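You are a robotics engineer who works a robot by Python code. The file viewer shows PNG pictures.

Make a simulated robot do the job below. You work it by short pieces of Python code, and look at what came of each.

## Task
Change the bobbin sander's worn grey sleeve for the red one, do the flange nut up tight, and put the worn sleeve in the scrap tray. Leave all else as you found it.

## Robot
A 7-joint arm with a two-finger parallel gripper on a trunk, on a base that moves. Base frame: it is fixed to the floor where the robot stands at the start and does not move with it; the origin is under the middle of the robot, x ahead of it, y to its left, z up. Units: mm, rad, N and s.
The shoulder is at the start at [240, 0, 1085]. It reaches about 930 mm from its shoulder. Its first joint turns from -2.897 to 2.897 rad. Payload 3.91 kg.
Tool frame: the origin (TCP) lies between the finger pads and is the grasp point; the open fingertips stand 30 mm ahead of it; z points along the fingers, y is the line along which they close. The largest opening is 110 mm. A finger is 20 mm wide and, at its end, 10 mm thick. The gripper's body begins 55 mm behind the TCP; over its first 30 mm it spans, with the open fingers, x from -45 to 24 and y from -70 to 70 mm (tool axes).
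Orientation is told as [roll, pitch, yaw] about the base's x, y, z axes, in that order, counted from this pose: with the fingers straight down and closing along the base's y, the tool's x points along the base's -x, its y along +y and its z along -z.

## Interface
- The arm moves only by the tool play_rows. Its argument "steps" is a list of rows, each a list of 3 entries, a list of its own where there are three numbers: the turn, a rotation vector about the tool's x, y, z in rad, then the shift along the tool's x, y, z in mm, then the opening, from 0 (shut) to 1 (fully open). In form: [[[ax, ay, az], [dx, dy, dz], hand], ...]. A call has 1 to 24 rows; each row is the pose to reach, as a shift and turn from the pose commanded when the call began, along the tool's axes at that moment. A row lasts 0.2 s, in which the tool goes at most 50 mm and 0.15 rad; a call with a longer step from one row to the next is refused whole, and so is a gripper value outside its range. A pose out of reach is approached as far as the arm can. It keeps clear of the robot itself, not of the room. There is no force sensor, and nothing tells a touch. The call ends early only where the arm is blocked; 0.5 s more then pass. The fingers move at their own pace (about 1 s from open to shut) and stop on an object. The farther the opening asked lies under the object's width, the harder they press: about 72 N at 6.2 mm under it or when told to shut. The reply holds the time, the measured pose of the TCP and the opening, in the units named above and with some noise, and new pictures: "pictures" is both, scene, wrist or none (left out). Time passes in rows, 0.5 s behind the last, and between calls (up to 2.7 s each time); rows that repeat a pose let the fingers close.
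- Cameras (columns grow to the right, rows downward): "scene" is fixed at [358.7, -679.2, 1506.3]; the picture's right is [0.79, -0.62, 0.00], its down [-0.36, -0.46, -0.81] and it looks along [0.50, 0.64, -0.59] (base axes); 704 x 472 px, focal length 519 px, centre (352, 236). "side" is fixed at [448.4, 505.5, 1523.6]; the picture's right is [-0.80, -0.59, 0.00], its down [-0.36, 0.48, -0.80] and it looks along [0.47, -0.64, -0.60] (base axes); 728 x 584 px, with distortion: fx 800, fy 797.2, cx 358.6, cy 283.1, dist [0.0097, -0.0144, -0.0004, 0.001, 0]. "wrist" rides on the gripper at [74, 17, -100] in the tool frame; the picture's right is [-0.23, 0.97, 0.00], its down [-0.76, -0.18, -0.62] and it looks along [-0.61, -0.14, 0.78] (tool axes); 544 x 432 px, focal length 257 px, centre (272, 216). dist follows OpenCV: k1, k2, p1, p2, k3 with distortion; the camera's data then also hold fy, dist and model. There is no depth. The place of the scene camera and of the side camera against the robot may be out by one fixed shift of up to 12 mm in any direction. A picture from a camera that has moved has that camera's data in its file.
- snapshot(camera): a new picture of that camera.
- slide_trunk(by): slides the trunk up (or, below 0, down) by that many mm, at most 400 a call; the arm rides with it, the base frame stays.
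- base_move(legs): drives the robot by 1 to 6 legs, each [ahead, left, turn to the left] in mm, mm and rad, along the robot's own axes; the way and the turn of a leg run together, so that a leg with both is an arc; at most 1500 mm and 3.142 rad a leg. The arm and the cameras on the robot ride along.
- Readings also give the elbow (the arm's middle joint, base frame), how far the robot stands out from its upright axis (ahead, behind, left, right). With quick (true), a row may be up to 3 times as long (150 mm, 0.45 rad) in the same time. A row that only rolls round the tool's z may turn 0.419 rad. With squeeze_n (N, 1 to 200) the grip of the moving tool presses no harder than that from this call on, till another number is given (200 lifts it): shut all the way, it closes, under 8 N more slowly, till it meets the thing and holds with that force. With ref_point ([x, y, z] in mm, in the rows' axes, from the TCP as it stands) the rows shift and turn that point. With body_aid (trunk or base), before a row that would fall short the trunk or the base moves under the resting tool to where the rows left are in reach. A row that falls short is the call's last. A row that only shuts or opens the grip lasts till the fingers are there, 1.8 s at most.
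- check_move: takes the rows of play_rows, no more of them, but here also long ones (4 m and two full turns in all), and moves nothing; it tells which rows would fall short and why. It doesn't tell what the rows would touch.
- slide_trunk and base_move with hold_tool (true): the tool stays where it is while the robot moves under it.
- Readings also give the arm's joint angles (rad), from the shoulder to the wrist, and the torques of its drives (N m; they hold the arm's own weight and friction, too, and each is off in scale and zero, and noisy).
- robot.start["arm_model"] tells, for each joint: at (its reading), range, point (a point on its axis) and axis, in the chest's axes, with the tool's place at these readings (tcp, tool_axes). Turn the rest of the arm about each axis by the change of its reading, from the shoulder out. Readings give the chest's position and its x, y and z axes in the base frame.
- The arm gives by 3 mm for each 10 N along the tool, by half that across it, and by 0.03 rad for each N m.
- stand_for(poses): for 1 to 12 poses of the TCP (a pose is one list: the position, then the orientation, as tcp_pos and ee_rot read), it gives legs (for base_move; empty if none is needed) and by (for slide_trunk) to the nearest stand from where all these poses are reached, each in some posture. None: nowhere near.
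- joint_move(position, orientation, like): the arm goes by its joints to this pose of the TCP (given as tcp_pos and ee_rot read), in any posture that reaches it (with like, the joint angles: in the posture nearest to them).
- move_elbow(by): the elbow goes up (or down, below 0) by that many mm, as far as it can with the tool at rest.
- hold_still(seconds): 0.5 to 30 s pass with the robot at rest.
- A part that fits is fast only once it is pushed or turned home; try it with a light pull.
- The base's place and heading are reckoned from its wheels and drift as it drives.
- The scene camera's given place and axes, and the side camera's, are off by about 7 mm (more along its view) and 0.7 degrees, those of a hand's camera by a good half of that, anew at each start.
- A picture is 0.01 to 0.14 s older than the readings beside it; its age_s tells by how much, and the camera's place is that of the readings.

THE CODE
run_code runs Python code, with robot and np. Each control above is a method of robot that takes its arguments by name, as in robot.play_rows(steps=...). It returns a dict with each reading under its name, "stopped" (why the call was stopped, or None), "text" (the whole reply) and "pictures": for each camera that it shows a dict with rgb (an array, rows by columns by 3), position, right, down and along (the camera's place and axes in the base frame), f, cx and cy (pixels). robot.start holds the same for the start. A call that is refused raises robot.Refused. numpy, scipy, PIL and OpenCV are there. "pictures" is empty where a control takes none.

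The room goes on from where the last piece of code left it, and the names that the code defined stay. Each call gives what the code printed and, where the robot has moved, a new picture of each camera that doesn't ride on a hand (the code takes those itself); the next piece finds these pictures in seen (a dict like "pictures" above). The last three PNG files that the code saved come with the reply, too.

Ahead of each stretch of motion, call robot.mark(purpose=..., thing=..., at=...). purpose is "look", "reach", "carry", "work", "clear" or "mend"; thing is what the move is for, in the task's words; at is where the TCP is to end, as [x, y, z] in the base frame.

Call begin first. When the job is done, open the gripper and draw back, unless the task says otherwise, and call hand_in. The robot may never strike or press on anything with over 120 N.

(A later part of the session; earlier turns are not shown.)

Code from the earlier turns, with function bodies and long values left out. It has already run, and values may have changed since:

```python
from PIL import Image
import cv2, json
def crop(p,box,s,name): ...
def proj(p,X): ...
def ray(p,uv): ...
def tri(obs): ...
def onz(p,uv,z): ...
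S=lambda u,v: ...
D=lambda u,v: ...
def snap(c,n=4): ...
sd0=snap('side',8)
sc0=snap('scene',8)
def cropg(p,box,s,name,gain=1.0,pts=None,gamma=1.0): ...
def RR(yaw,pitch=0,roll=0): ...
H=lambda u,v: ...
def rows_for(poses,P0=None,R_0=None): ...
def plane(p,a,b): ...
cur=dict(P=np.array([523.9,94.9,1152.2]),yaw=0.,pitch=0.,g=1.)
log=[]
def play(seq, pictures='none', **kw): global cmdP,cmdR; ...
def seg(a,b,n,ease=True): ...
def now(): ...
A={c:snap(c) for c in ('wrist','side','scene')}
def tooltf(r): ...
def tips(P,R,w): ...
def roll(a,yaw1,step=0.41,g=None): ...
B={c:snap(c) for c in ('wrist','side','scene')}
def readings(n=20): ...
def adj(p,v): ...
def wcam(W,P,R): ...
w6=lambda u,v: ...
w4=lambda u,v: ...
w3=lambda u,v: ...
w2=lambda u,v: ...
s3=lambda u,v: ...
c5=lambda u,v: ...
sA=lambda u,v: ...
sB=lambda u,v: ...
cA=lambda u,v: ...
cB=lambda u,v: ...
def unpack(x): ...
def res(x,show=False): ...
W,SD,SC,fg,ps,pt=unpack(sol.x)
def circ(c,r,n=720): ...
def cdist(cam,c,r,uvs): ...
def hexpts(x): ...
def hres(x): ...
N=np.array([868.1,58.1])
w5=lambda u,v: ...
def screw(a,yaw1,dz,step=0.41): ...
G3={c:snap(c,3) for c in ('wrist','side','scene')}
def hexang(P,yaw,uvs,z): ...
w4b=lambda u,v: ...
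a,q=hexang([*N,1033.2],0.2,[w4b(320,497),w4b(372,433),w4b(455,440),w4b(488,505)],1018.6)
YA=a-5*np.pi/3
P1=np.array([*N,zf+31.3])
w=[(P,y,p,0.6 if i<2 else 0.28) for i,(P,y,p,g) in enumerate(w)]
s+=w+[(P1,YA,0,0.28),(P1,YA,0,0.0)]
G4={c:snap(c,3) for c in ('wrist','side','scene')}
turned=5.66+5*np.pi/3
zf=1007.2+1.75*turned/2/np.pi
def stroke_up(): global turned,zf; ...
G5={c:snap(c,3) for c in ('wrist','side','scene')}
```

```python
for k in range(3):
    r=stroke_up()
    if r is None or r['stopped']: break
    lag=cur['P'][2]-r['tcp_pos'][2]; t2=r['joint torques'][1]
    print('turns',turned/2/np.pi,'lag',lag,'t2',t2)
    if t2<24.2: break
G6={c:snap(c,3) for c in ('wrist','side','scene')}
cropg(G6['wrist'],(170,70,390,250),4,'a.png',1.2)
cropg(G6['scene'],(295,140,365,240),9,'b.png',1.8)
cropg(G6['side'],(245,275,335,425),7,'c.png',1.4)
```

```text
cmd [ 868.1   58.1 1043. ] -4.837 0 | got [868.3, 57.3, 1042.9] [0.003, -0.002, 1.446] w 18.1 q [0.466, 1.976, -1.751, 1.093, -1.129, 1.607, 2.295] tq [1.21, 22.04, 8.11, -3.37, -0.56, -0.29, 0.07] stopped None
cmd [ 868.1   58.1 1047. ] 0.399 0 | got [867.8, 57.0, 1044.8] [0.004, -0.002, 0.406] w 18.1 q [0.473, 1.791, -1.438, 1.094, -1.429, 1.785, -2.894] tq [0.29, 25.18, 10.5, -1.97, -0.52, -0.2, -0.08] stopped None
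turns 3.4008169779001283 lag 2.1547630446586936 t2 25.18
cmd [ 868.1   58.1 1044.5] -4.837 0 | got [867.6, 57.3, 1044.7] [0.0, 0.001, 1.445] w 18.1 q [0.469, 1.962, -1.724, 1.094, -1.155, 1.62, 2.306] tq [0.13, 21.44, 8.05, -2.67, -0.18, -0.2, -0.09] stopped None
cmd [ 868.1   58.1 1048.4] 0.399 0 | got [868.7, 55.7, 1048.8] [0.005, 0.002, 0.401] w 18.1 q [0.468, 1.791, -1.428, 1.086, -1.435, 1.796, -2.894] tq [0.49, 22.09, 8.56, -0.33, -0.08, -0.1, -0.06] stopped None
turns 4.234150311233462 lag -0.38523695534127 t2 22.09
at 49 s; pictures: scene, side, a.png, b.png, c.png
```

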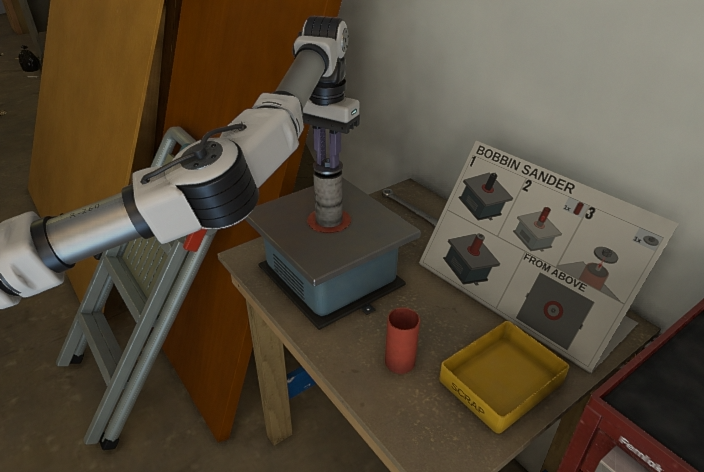

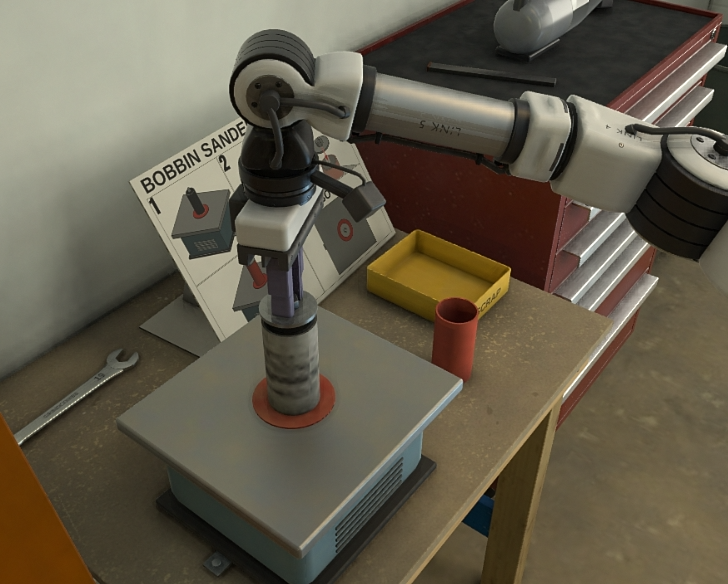

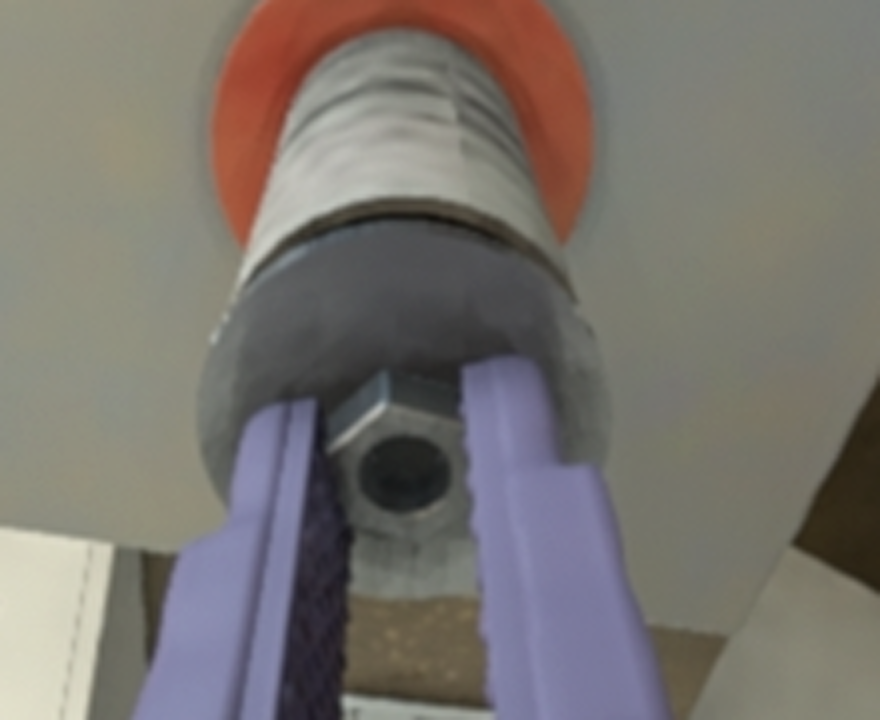

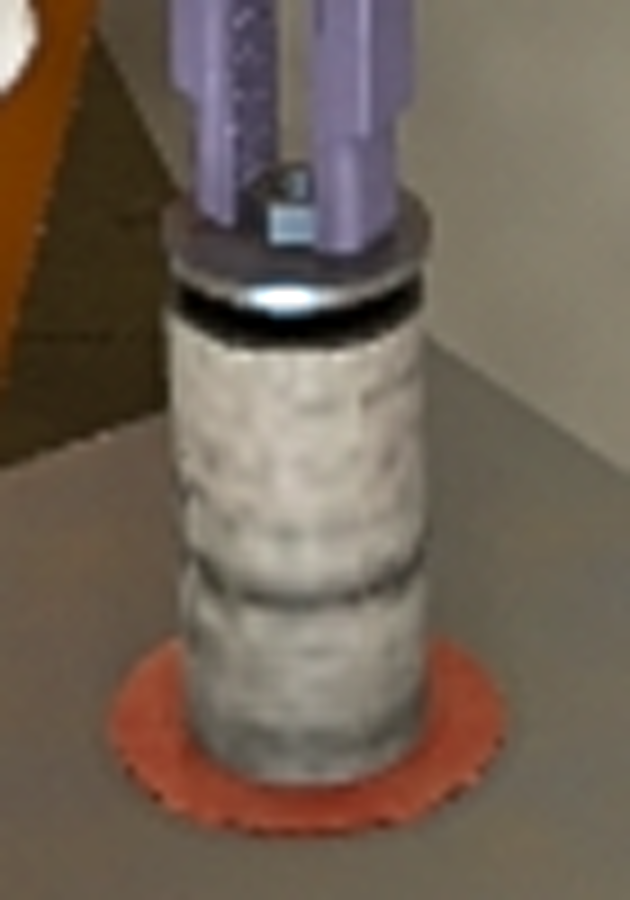

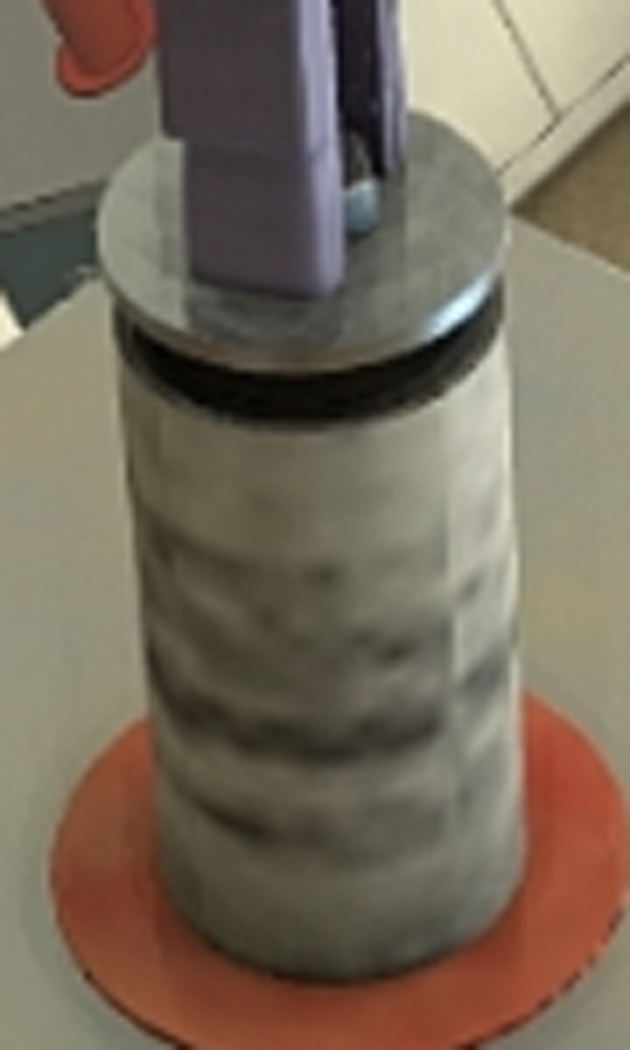

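```python
from scipy.interpolate import PchipInterpolator
def path(wps,vmax=42,amax=0.13,endslow=True):
    # wps: list of (P,yaw,pitch,g) after the present pose; smooth through them
    Wp=[now()]+list(wps)
    X=np.array([[*w[0],w[1],w[2],w[3]] for w in Wp],float)
    d=np.maximum(np.linalg.norm(np.diff(X[:,:3],axis=0),axis=1)/vmax,np.hypot(np.diff(X[:,3]),np.diff(X[:,4]))/amax)+1e-3
    u=np.r_[0,np.cumsum(d)]; f=PchipInterpolator(u,X)
    uu=np.linspace(0,u[-1],2000); Y=f(uu)
    dd=np.maximum(np.linalg.norm(np.diff(Y[:,:3],axis=0),axis=1)/vmax,np.hypot(np.diff(Y[:,3]),np.diff(Y[:,4]))/amax)+1e-9
    sl=np.r_[0,np.cumsum(dd)]; L=sl[-1]
    sp=np.minimum(1,np.minimum(np.sqrt(0.08+0.7*sl),np.sqrt((0.03 if endslow else 0.3)+0.45*(L-sl))))
    tt=np.r_[0,np.cumsum(dd/sp[1:])]; n=int(np.ceil(tt[-1]))
    Z=f(np.interp(np.arange(1,n+1)*tt[-1]/n,tt,uu))
    return [(z[:3],z[3],z[4],float(np.clip(z[5],0,1))) for z in Z]
PK=np.array([780,-35.]); YK=0.3
s=path([([*N,1072],0.39,0,0),([835,23,1078],0.36,0,0),([786,-29,1035],0.31,0,0),([*PK,960],YK,0,0),([*PK,922.3],YK,0,0)],vmax=38)
print(len(s),[np.round(x[0]).tolist() for x in s])
cmdP=cur['P']; cmdR=RR(cur['yaw'],cur['pitch'])
print(robot.check_move(steps=rows_for([(P,RR(y,p),g) for P,y,p,g in s]))['text'])
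robot.mark(purpose='carry',thing='flange nut',at=[*PK,922.3])
r=play(s)
K={c:snap(c,3) for c in ('wrist','side','scene')}
cropg(K['wrist'],(0,0,544,300),2,'a.png',1.2)
cropg(K['scene'],(280,150,370,280),8,'b.png',1.8)
cropg(K['side'],(245,285,440,450),5,'c.png',1.4)
```

```text
10 [[868.0, 58.0, 1065.0], [855.0, 44.0, 1077.0], [830.0, 18.0, 1077.0], [807.0, -7.0, 1065.0], [788.0, -26.0, 1042.0], [782.0, -33.0, 1008.0], [780.0, -35.0, 975.0], [780.0, -35.0, 950.0], [780.0, -35.0, 932.0], [780.0, -35.0, 922.0]]
every row is in reach
cmd [780.  -35.  922.3] 0.3 0.0 | got [779.5, -37.0, 922.3] [0.0, -0.004, 0.302] w 0.0 q [0.89, 1.614, -1.504, 1.641, -1.524, 1.632, -2.69] tq [-0.31, 18.33, 10.15, -0.67, -0.01, -0.08, -0.08] stopped None
at 54 s; pictures: scene, side, a.png, b.png, c.png
```

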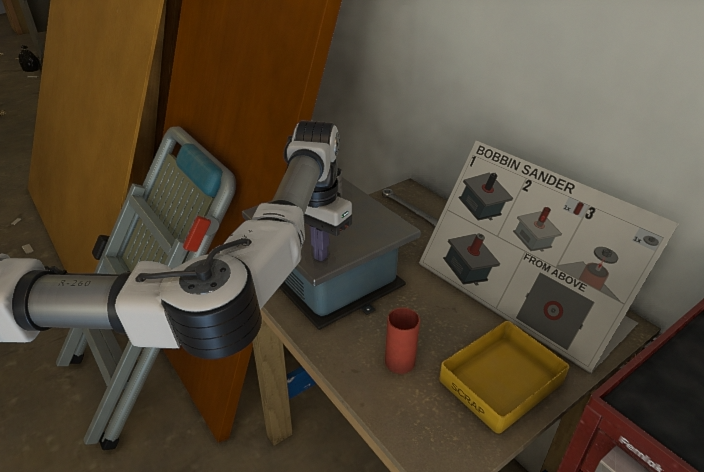

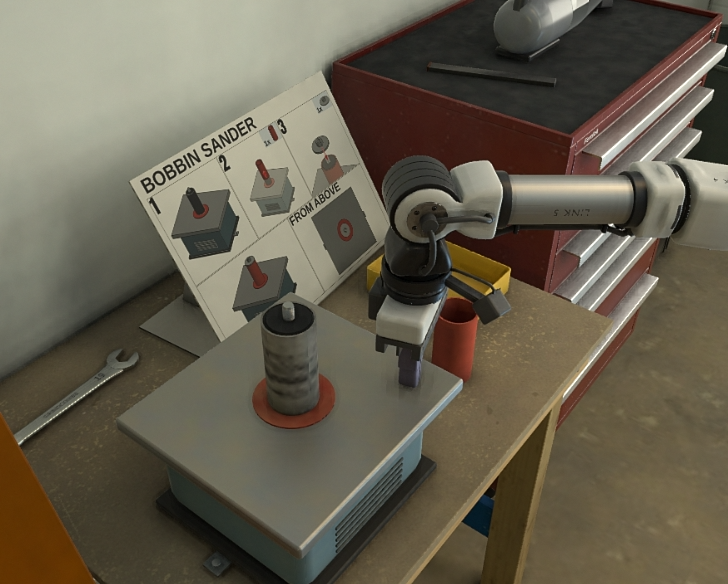

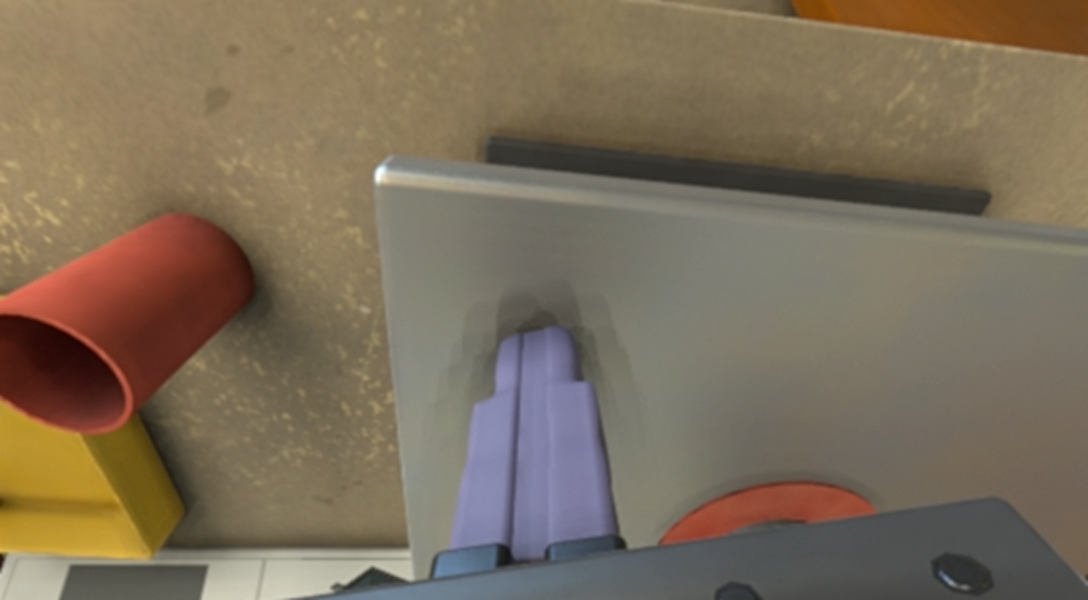

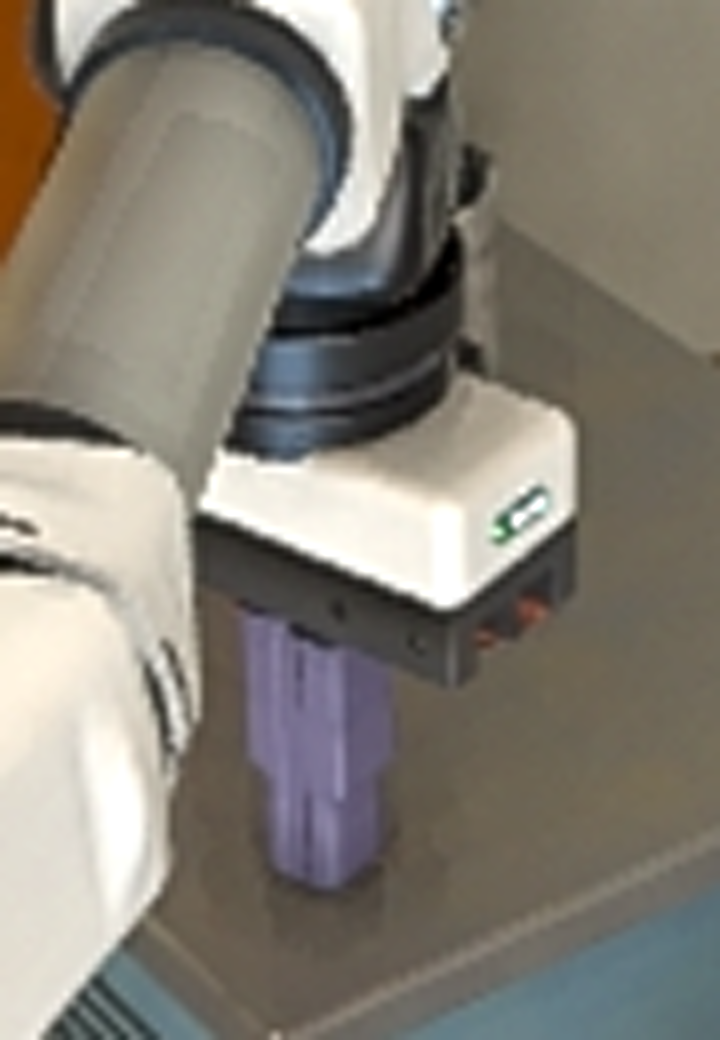

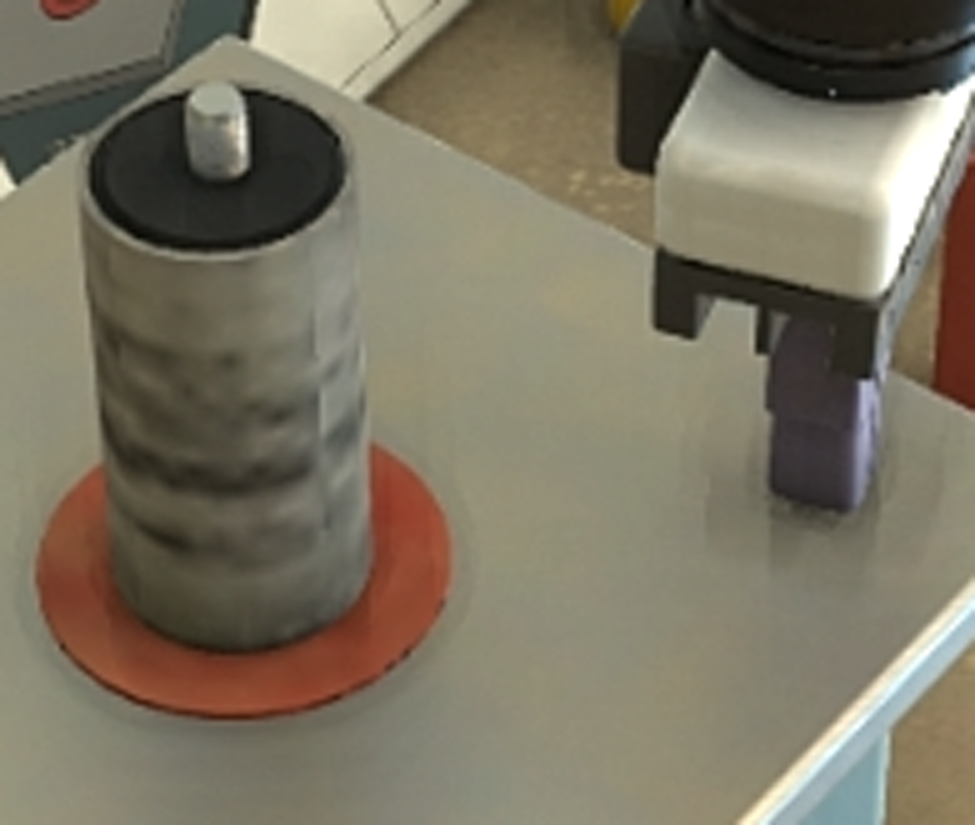

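```python
cropg(K['scene'],(0,0,704,472),2,'a.png',1.7,gamma=0.85)
cropg(K['side'],(0,0,728,584),2,'b.png',1.4,gamma=0.85)
cropg(K['wrist'],(0,0,544,432),2,'c.png',1.2)
print(log[-1])
```

```text
({'P': array([780. , -35. , 922.3]), 'yaw': np.float64(0.3), 'pitch': np.float64(0.0), 'g': 0.0}, {'stopped': None, 't': 51.5, 'tcp_pos': [779.5, -37.0, 922.3], 'ee_rot': [0.0, -0.004, 0.302], 'gripper_width': 0.0, 'joint angles': [0.89, 1.614, -1.504, 1.641, -1.524, 1.632, -2.69], 'joint torques': [-0.31, 18.33, 10.15, -0.67, -0.01, -0.08, -0.08], 'elbow': [491.5, -254.2, 1104.7], "joints allow a turn about the tool's z of": [5.76, -0.175], 'trunk travel left (down, up)': [-600.0, 82.0], 'robot x, y, heading': [1.4, 1.5, 0.003], 'stands out': [831.0, 340.0, 340.0, 340.0], 'chest position': [139.9, 1.6, 1084.3], 'chest axes': [[1.0, 0.0, 0.0001], [0.0, 1.0, 0.0], [-0.0001, 0.0, 1.0]]})
at 54 s; pictures: a.png, b.png, c.png
```

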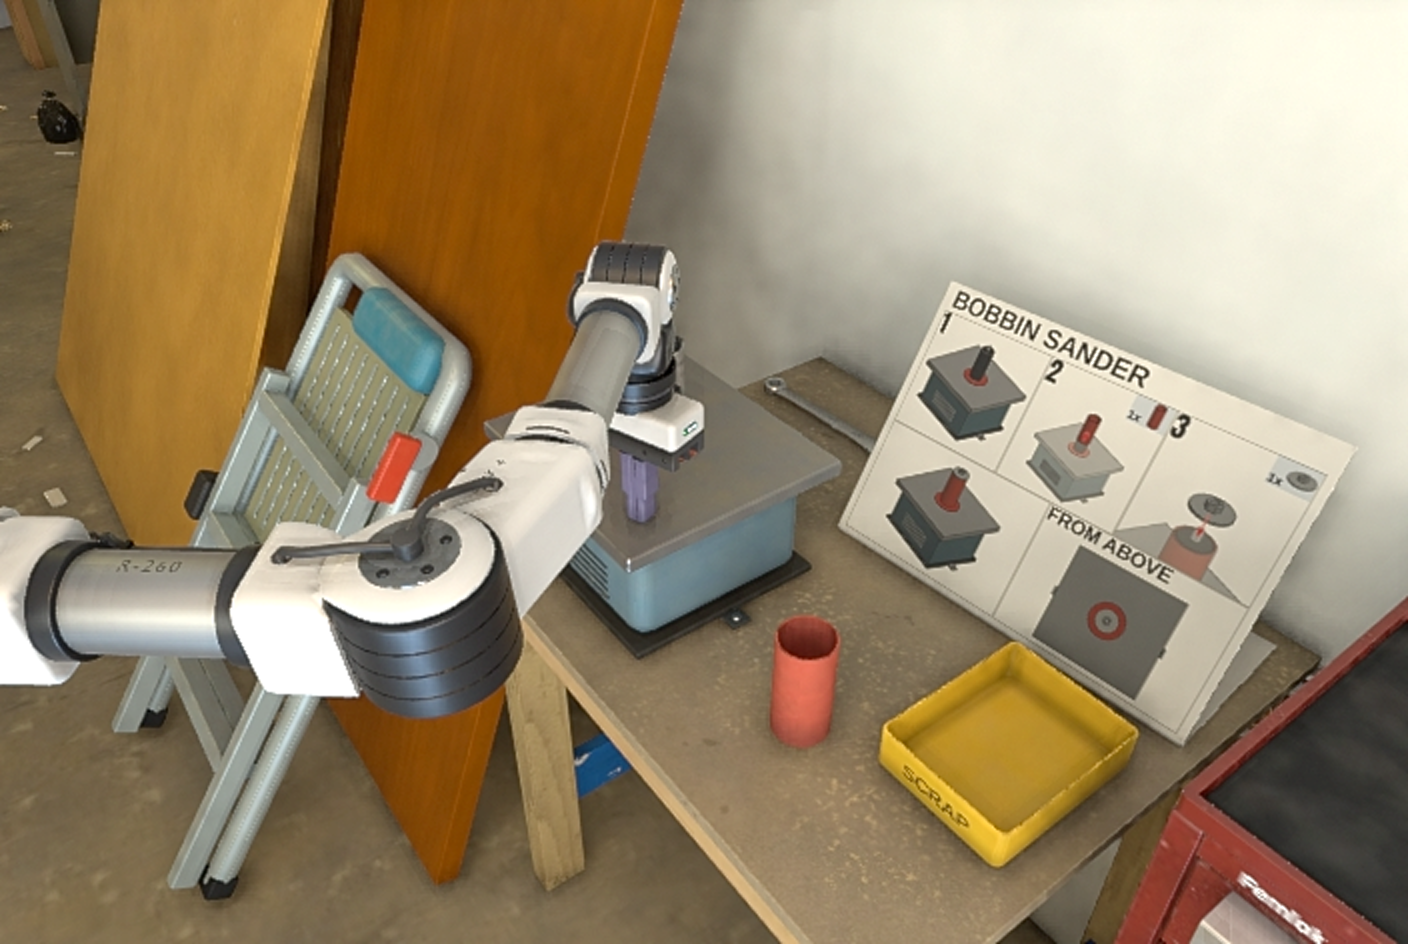

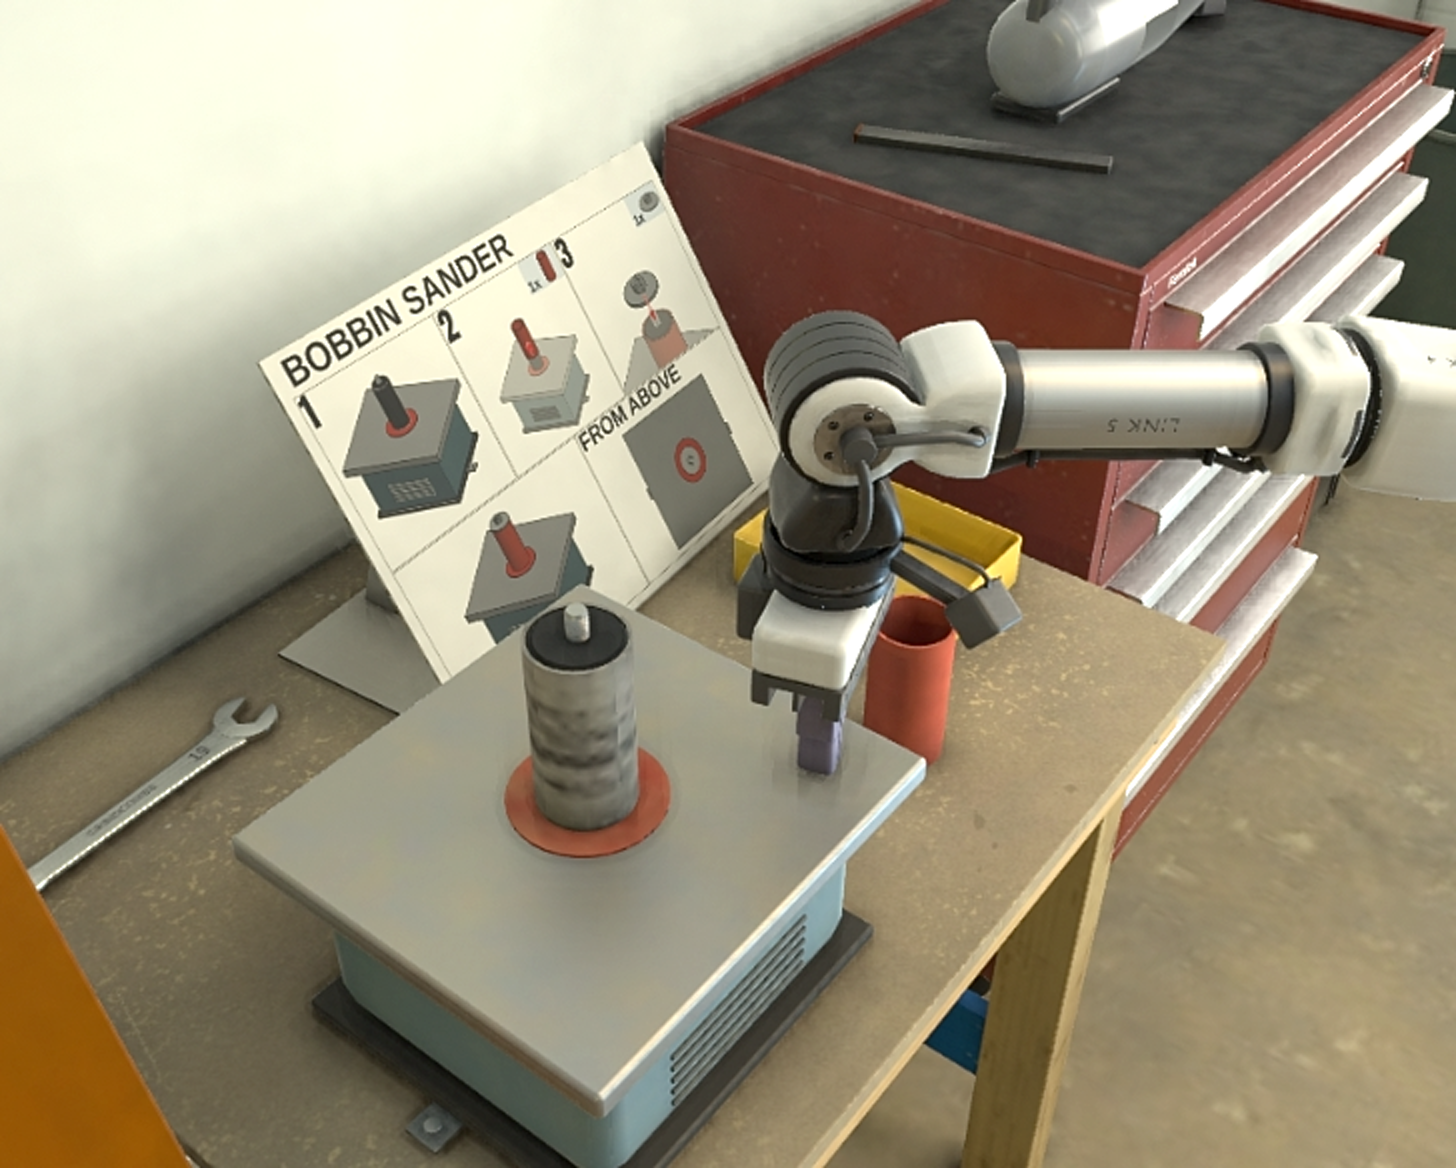

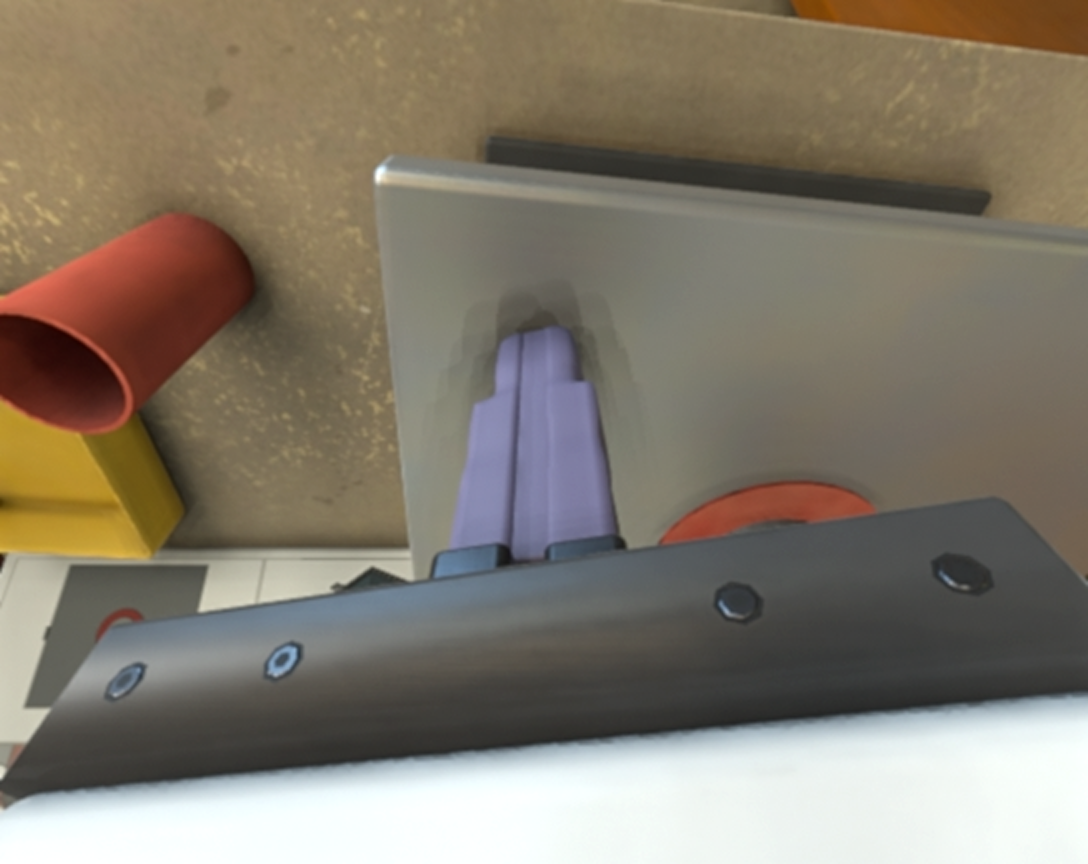

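```python
K2={c:snap(c,8) for c in ('side','scene')}
def diff(p,refs,name,s=2):
    a=cv2.GaussianBlur(p['rgb'].astype(np.float32),(0,0),0.8)
    ds=[]
    for q in refs:
        b=cv2.GaussianBlur(q['rgb'].astype(np.float32),(0,0),0.8)
        b*=np.median(a/(b+1))
        ds.append(np.abs(a-b).max(2))
    d=np.min(ds,0)
    Image.fromarray(cv2.resize(np.clip(d*10,0,255).astype(np.uint8),None,fx=s,fy=s)).save(name)
diff(K2['scene'],[sc0,A['scene'],G6['scene'],B['scene']],'a.png')
diff(K2['side'],[sd0,A['side'],G6['side'],B['side']],'b.png')
```

```text
at 55 s; pictures: a.png, b.png
```

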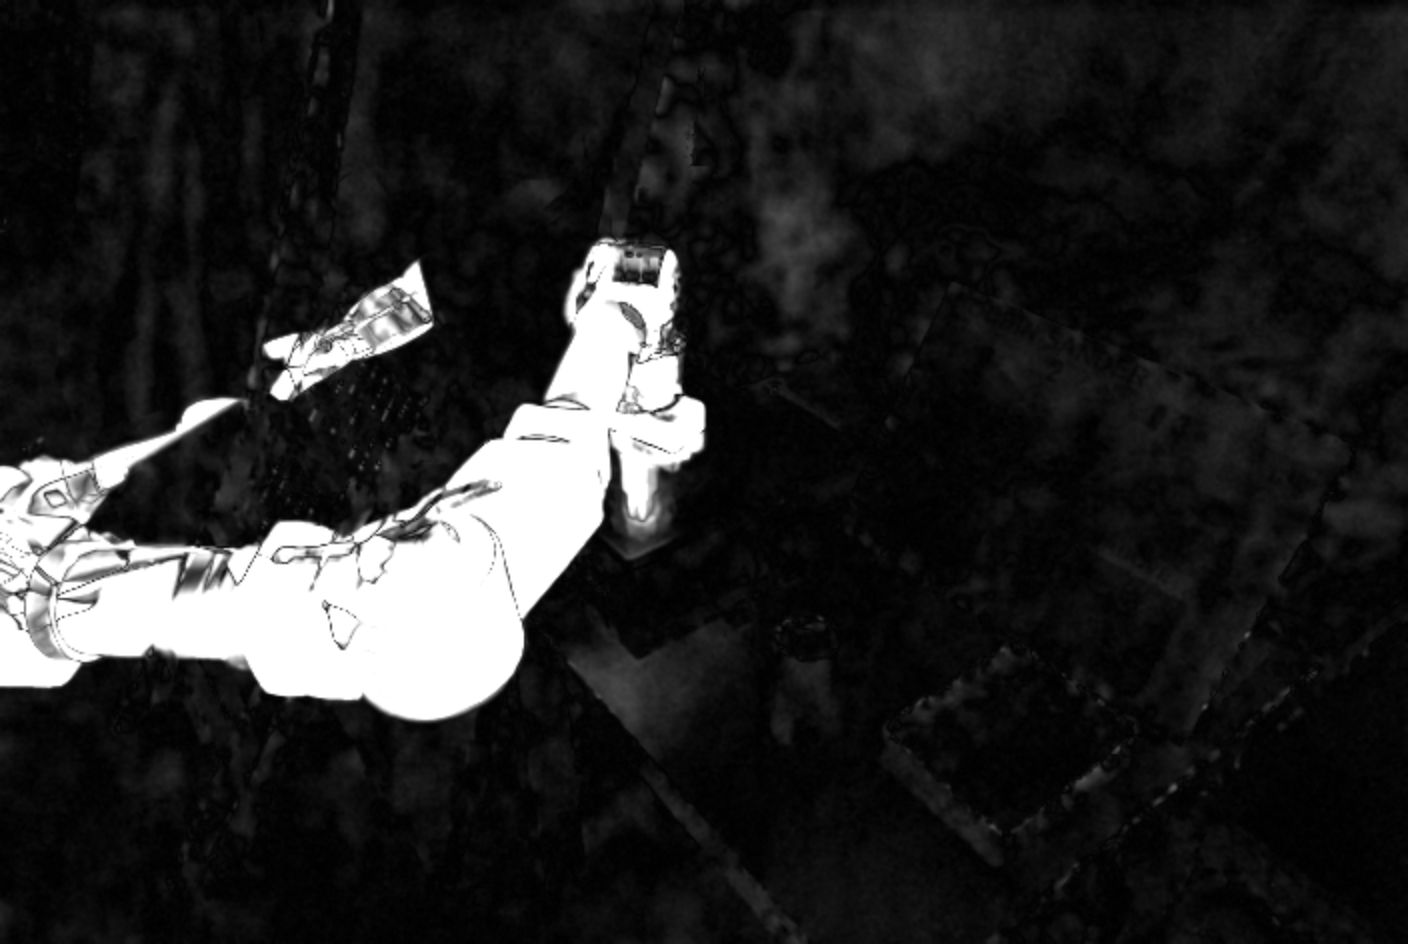

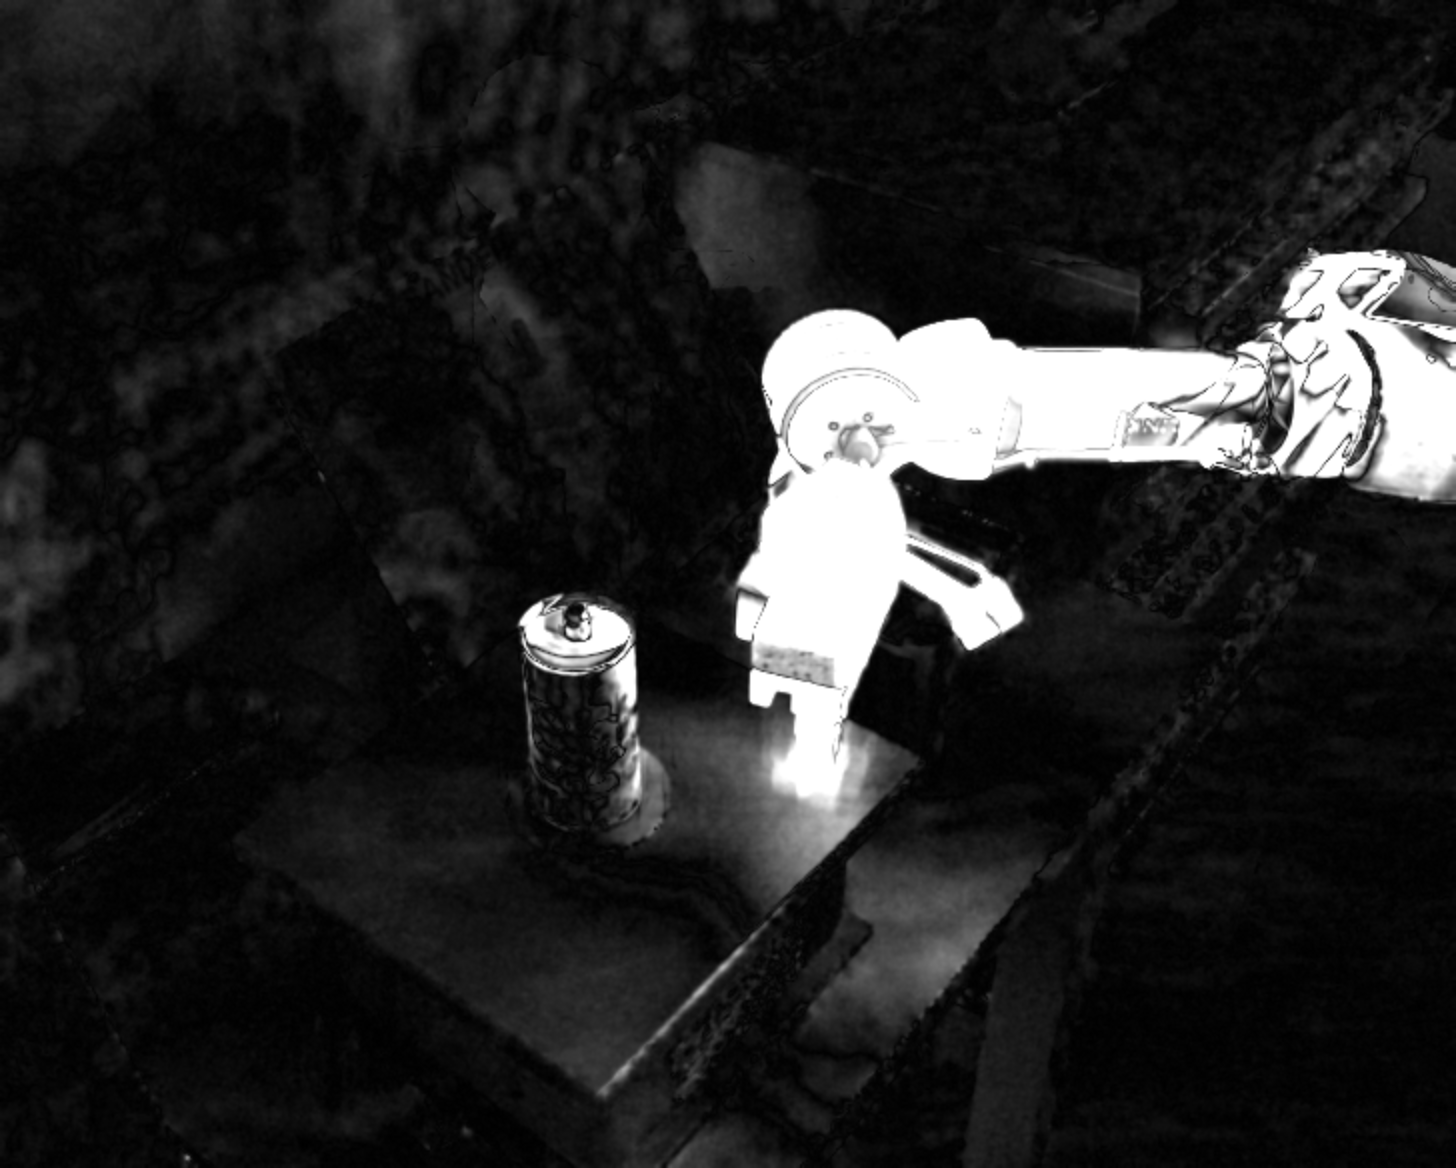

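```python
robot.mark(purpose='mend',thing='flange nut (look for where it fell)',at=[890,40,1130])
s=path([([782,-33,1000],0.25,0,0.4),([820,0,1095],0.1,0,0.8),([890,40,1130],-0.15,0,1.0)])
r=play(s)
L={c:snap(c,4) for c in ('wrist','side','scene')}
cropg(L['wrist'],(0,0,544,320),2,'a.png',1.2)
diff(L['scene'],[sc0,A['scene'],G6['scene'],B['scene']],'b.png',1.5)
```

```text
cmd [ 890.   40. 1130.] -0.15 0.0 | got [890.3, 38.2, 1131.2] [-0.002, 0.002, -0.15] w 108.4 q [0.323, 1.925, -1.464, 0.717, -1.408, 1.906, -2.552] tq [0.23, 22.92, 6.43, -0.65, -0.08, -0.14, 0.08] stopped None
at 57 s; pictures: scene, side, a.png, b.png
```

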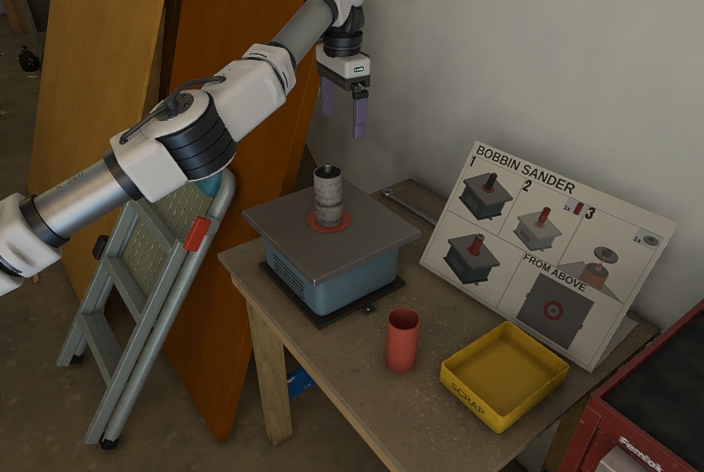

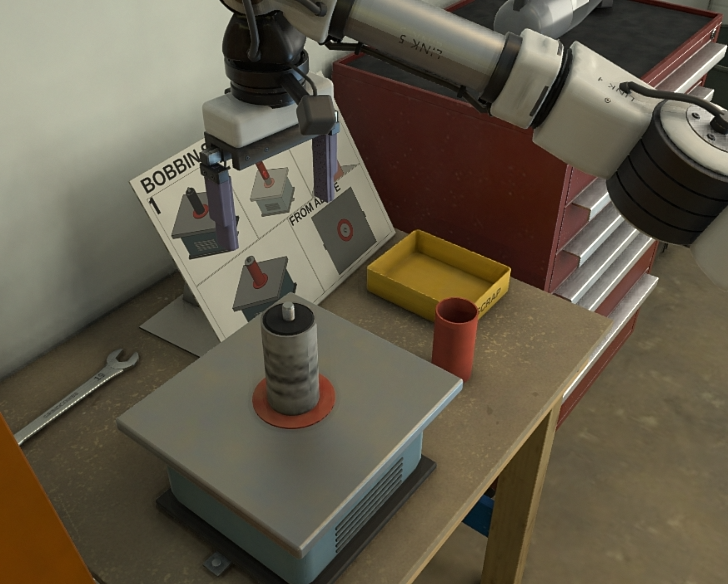

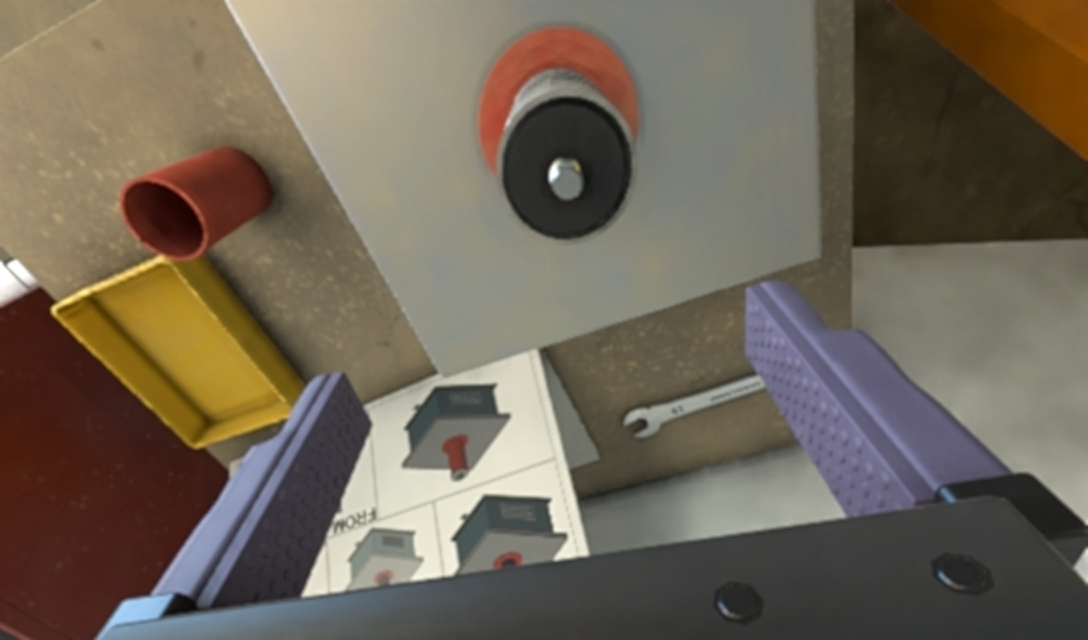

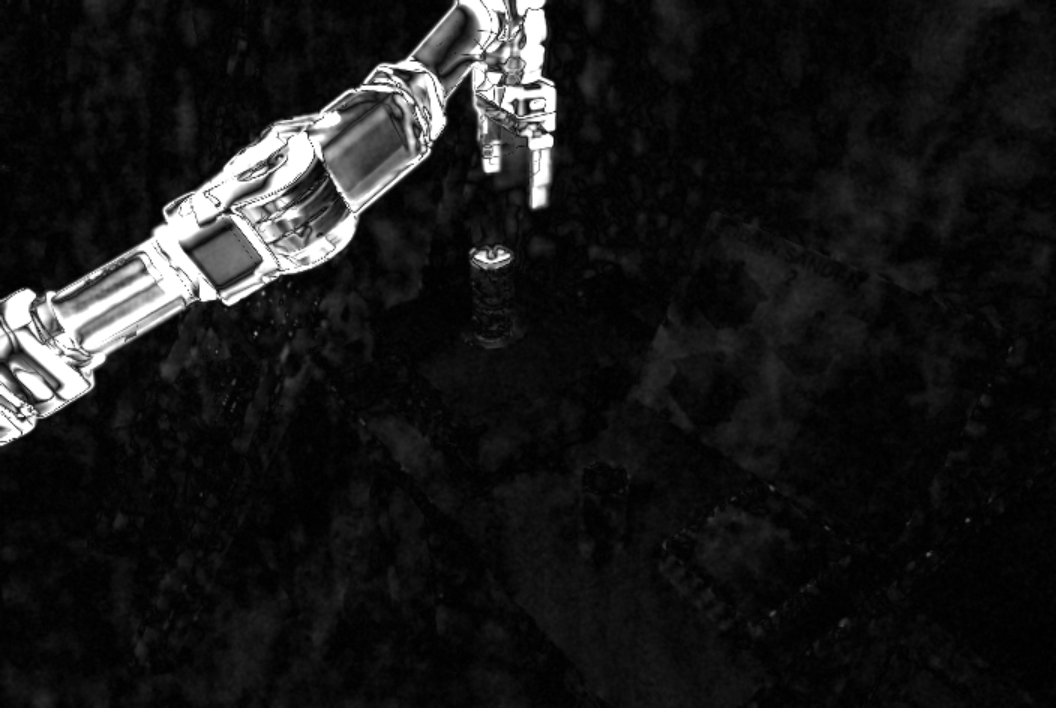

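```python
robot.mark(purpose='mend',thing='flange nut (look for it on the floor)',at=[530,-70,930])
s=path([([720,-10,1110],-0.18,0.05,1.0),([570,-60,1030],-0.15,0.15,1.0),([530,-70,930],-0.15,0.2,1.0)],vmax=46)
cmdP=cur['P']; cmdR=RR(cur['yaw'],cur['pitch'])
ck=robot.check_move(steps=rows_for([(P,RR(y,p),g) for P,y,p,g in s]))['text']; print(ck)
if ck.startswith('every'):
    r=play(s)
    M={c:snap(c,6) for c in ('wrist',)}
    cropg(M['wrist'],(0,0,544,320),3,'a.png',1.2)
```

```text
every row is in reach
cmd [530. -70. 930.] -0.15 0.2 | got [529.5, -70.7, 930.1] [0.004, 0.202, -0.151] w 108.4 q [1.421, 1.709, -1.482, 2.354, -1.232, 1.627, -2.049] tq [0.48, 12.89, 8.9, -0.73, 0.33, -0.04, -0.02] stopped None
at 60 s; pictures: scene, side, a.png
```

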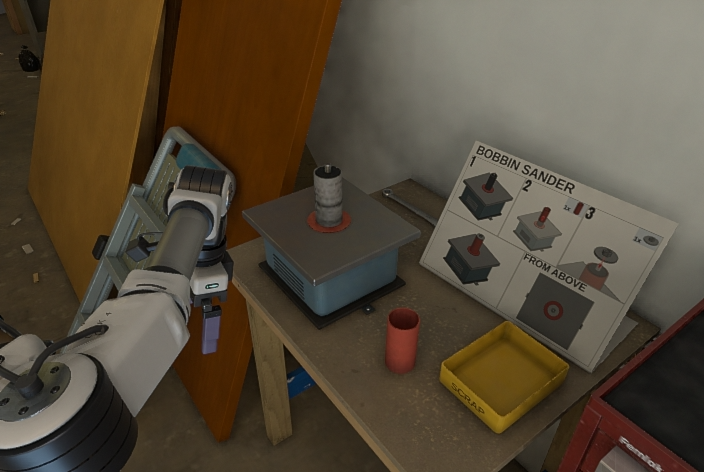

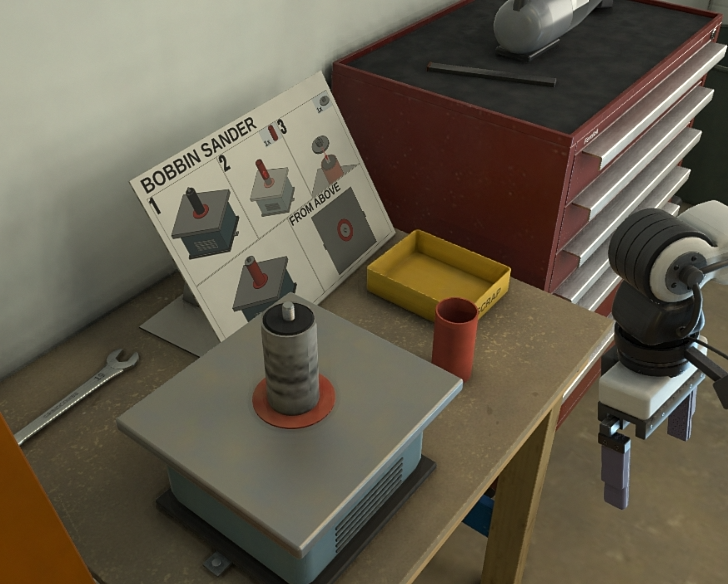

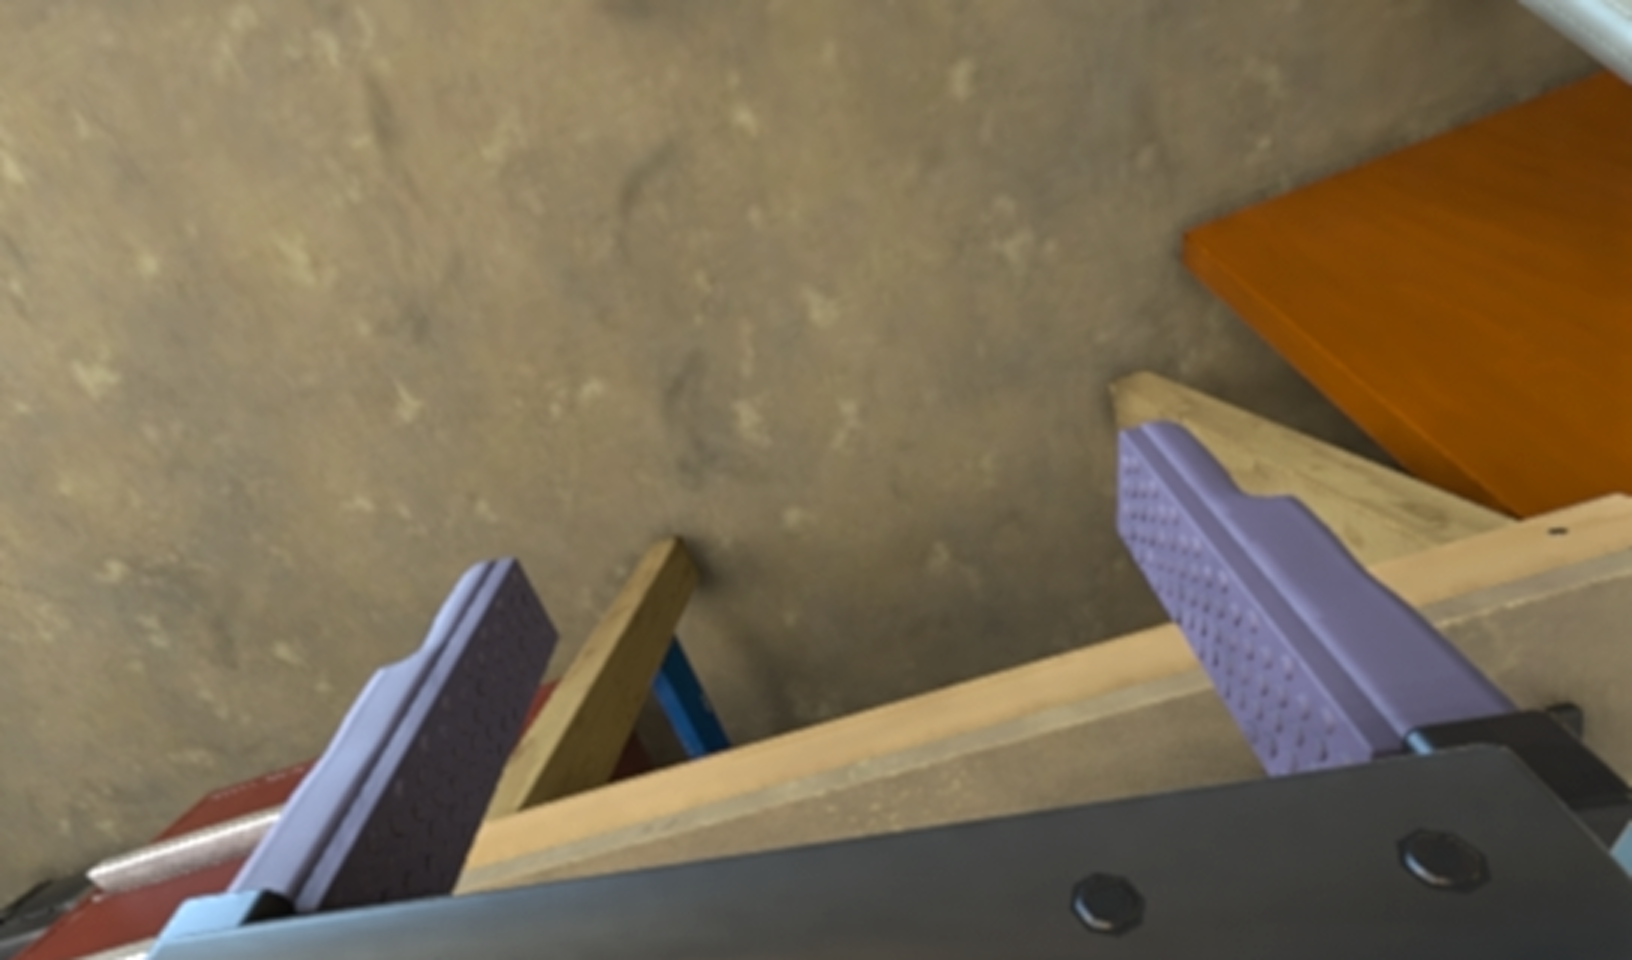

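```python
cam=wcam(W,cur['P'],RR(cur['yaw'],cur['pitch']))
print(onz(cam,(210,2),0),[onz(cam,uv,0).round() for uv in[(0,0),(544,0),(0,290),(243,248),(390,207)]])
robot.mark(purpose='mend',thing='flange nut (look for it on the floor)',at=[560,-70,940])
s=seg(now(),([560,-70,940],-0.3,0,1.0),3)
s+=roll(s[-1],-3.0)
cmdP=cur['P']; cmdR=RR(cur['yaw'],cur['pitch'])
ck=robot.check_move(steps=rows_for([(P,RR(y,p),g) for P,y,p,g in s]))['text']; print(ck)
if ck.startswith('every'):
    r=play(s)
    M2={c:snap(c,6) for c in ('wrist',)}
    cropg(M2['wrist'],(0,0,544,320),3,'a.png',1.2)
```

```text
[ 179.57980798 -188.31047335    0.        ] [array([ -85., -832.,    0.]), array([561., 771.,   0.]), array([  875., -1915.,     0.]), array([1083., -482.,    0.]), array([1104.,  218.,    0.])]
every row is in reach
cmd [560. -70. 940.] -3.0 0.0 | got [559.3, -70.2, 941.2] [-0.002, -0.001, -3.0] w 108.4 q [1.445, 1.899, -1.497, 2.377, -1.288, 1.382, 0.773] tq [-0.12, 12.06, 7.73, -1.65, 0.0, -0.14, 0.03] stopped None
at 62 s; pictures: scene, side, a.png
```

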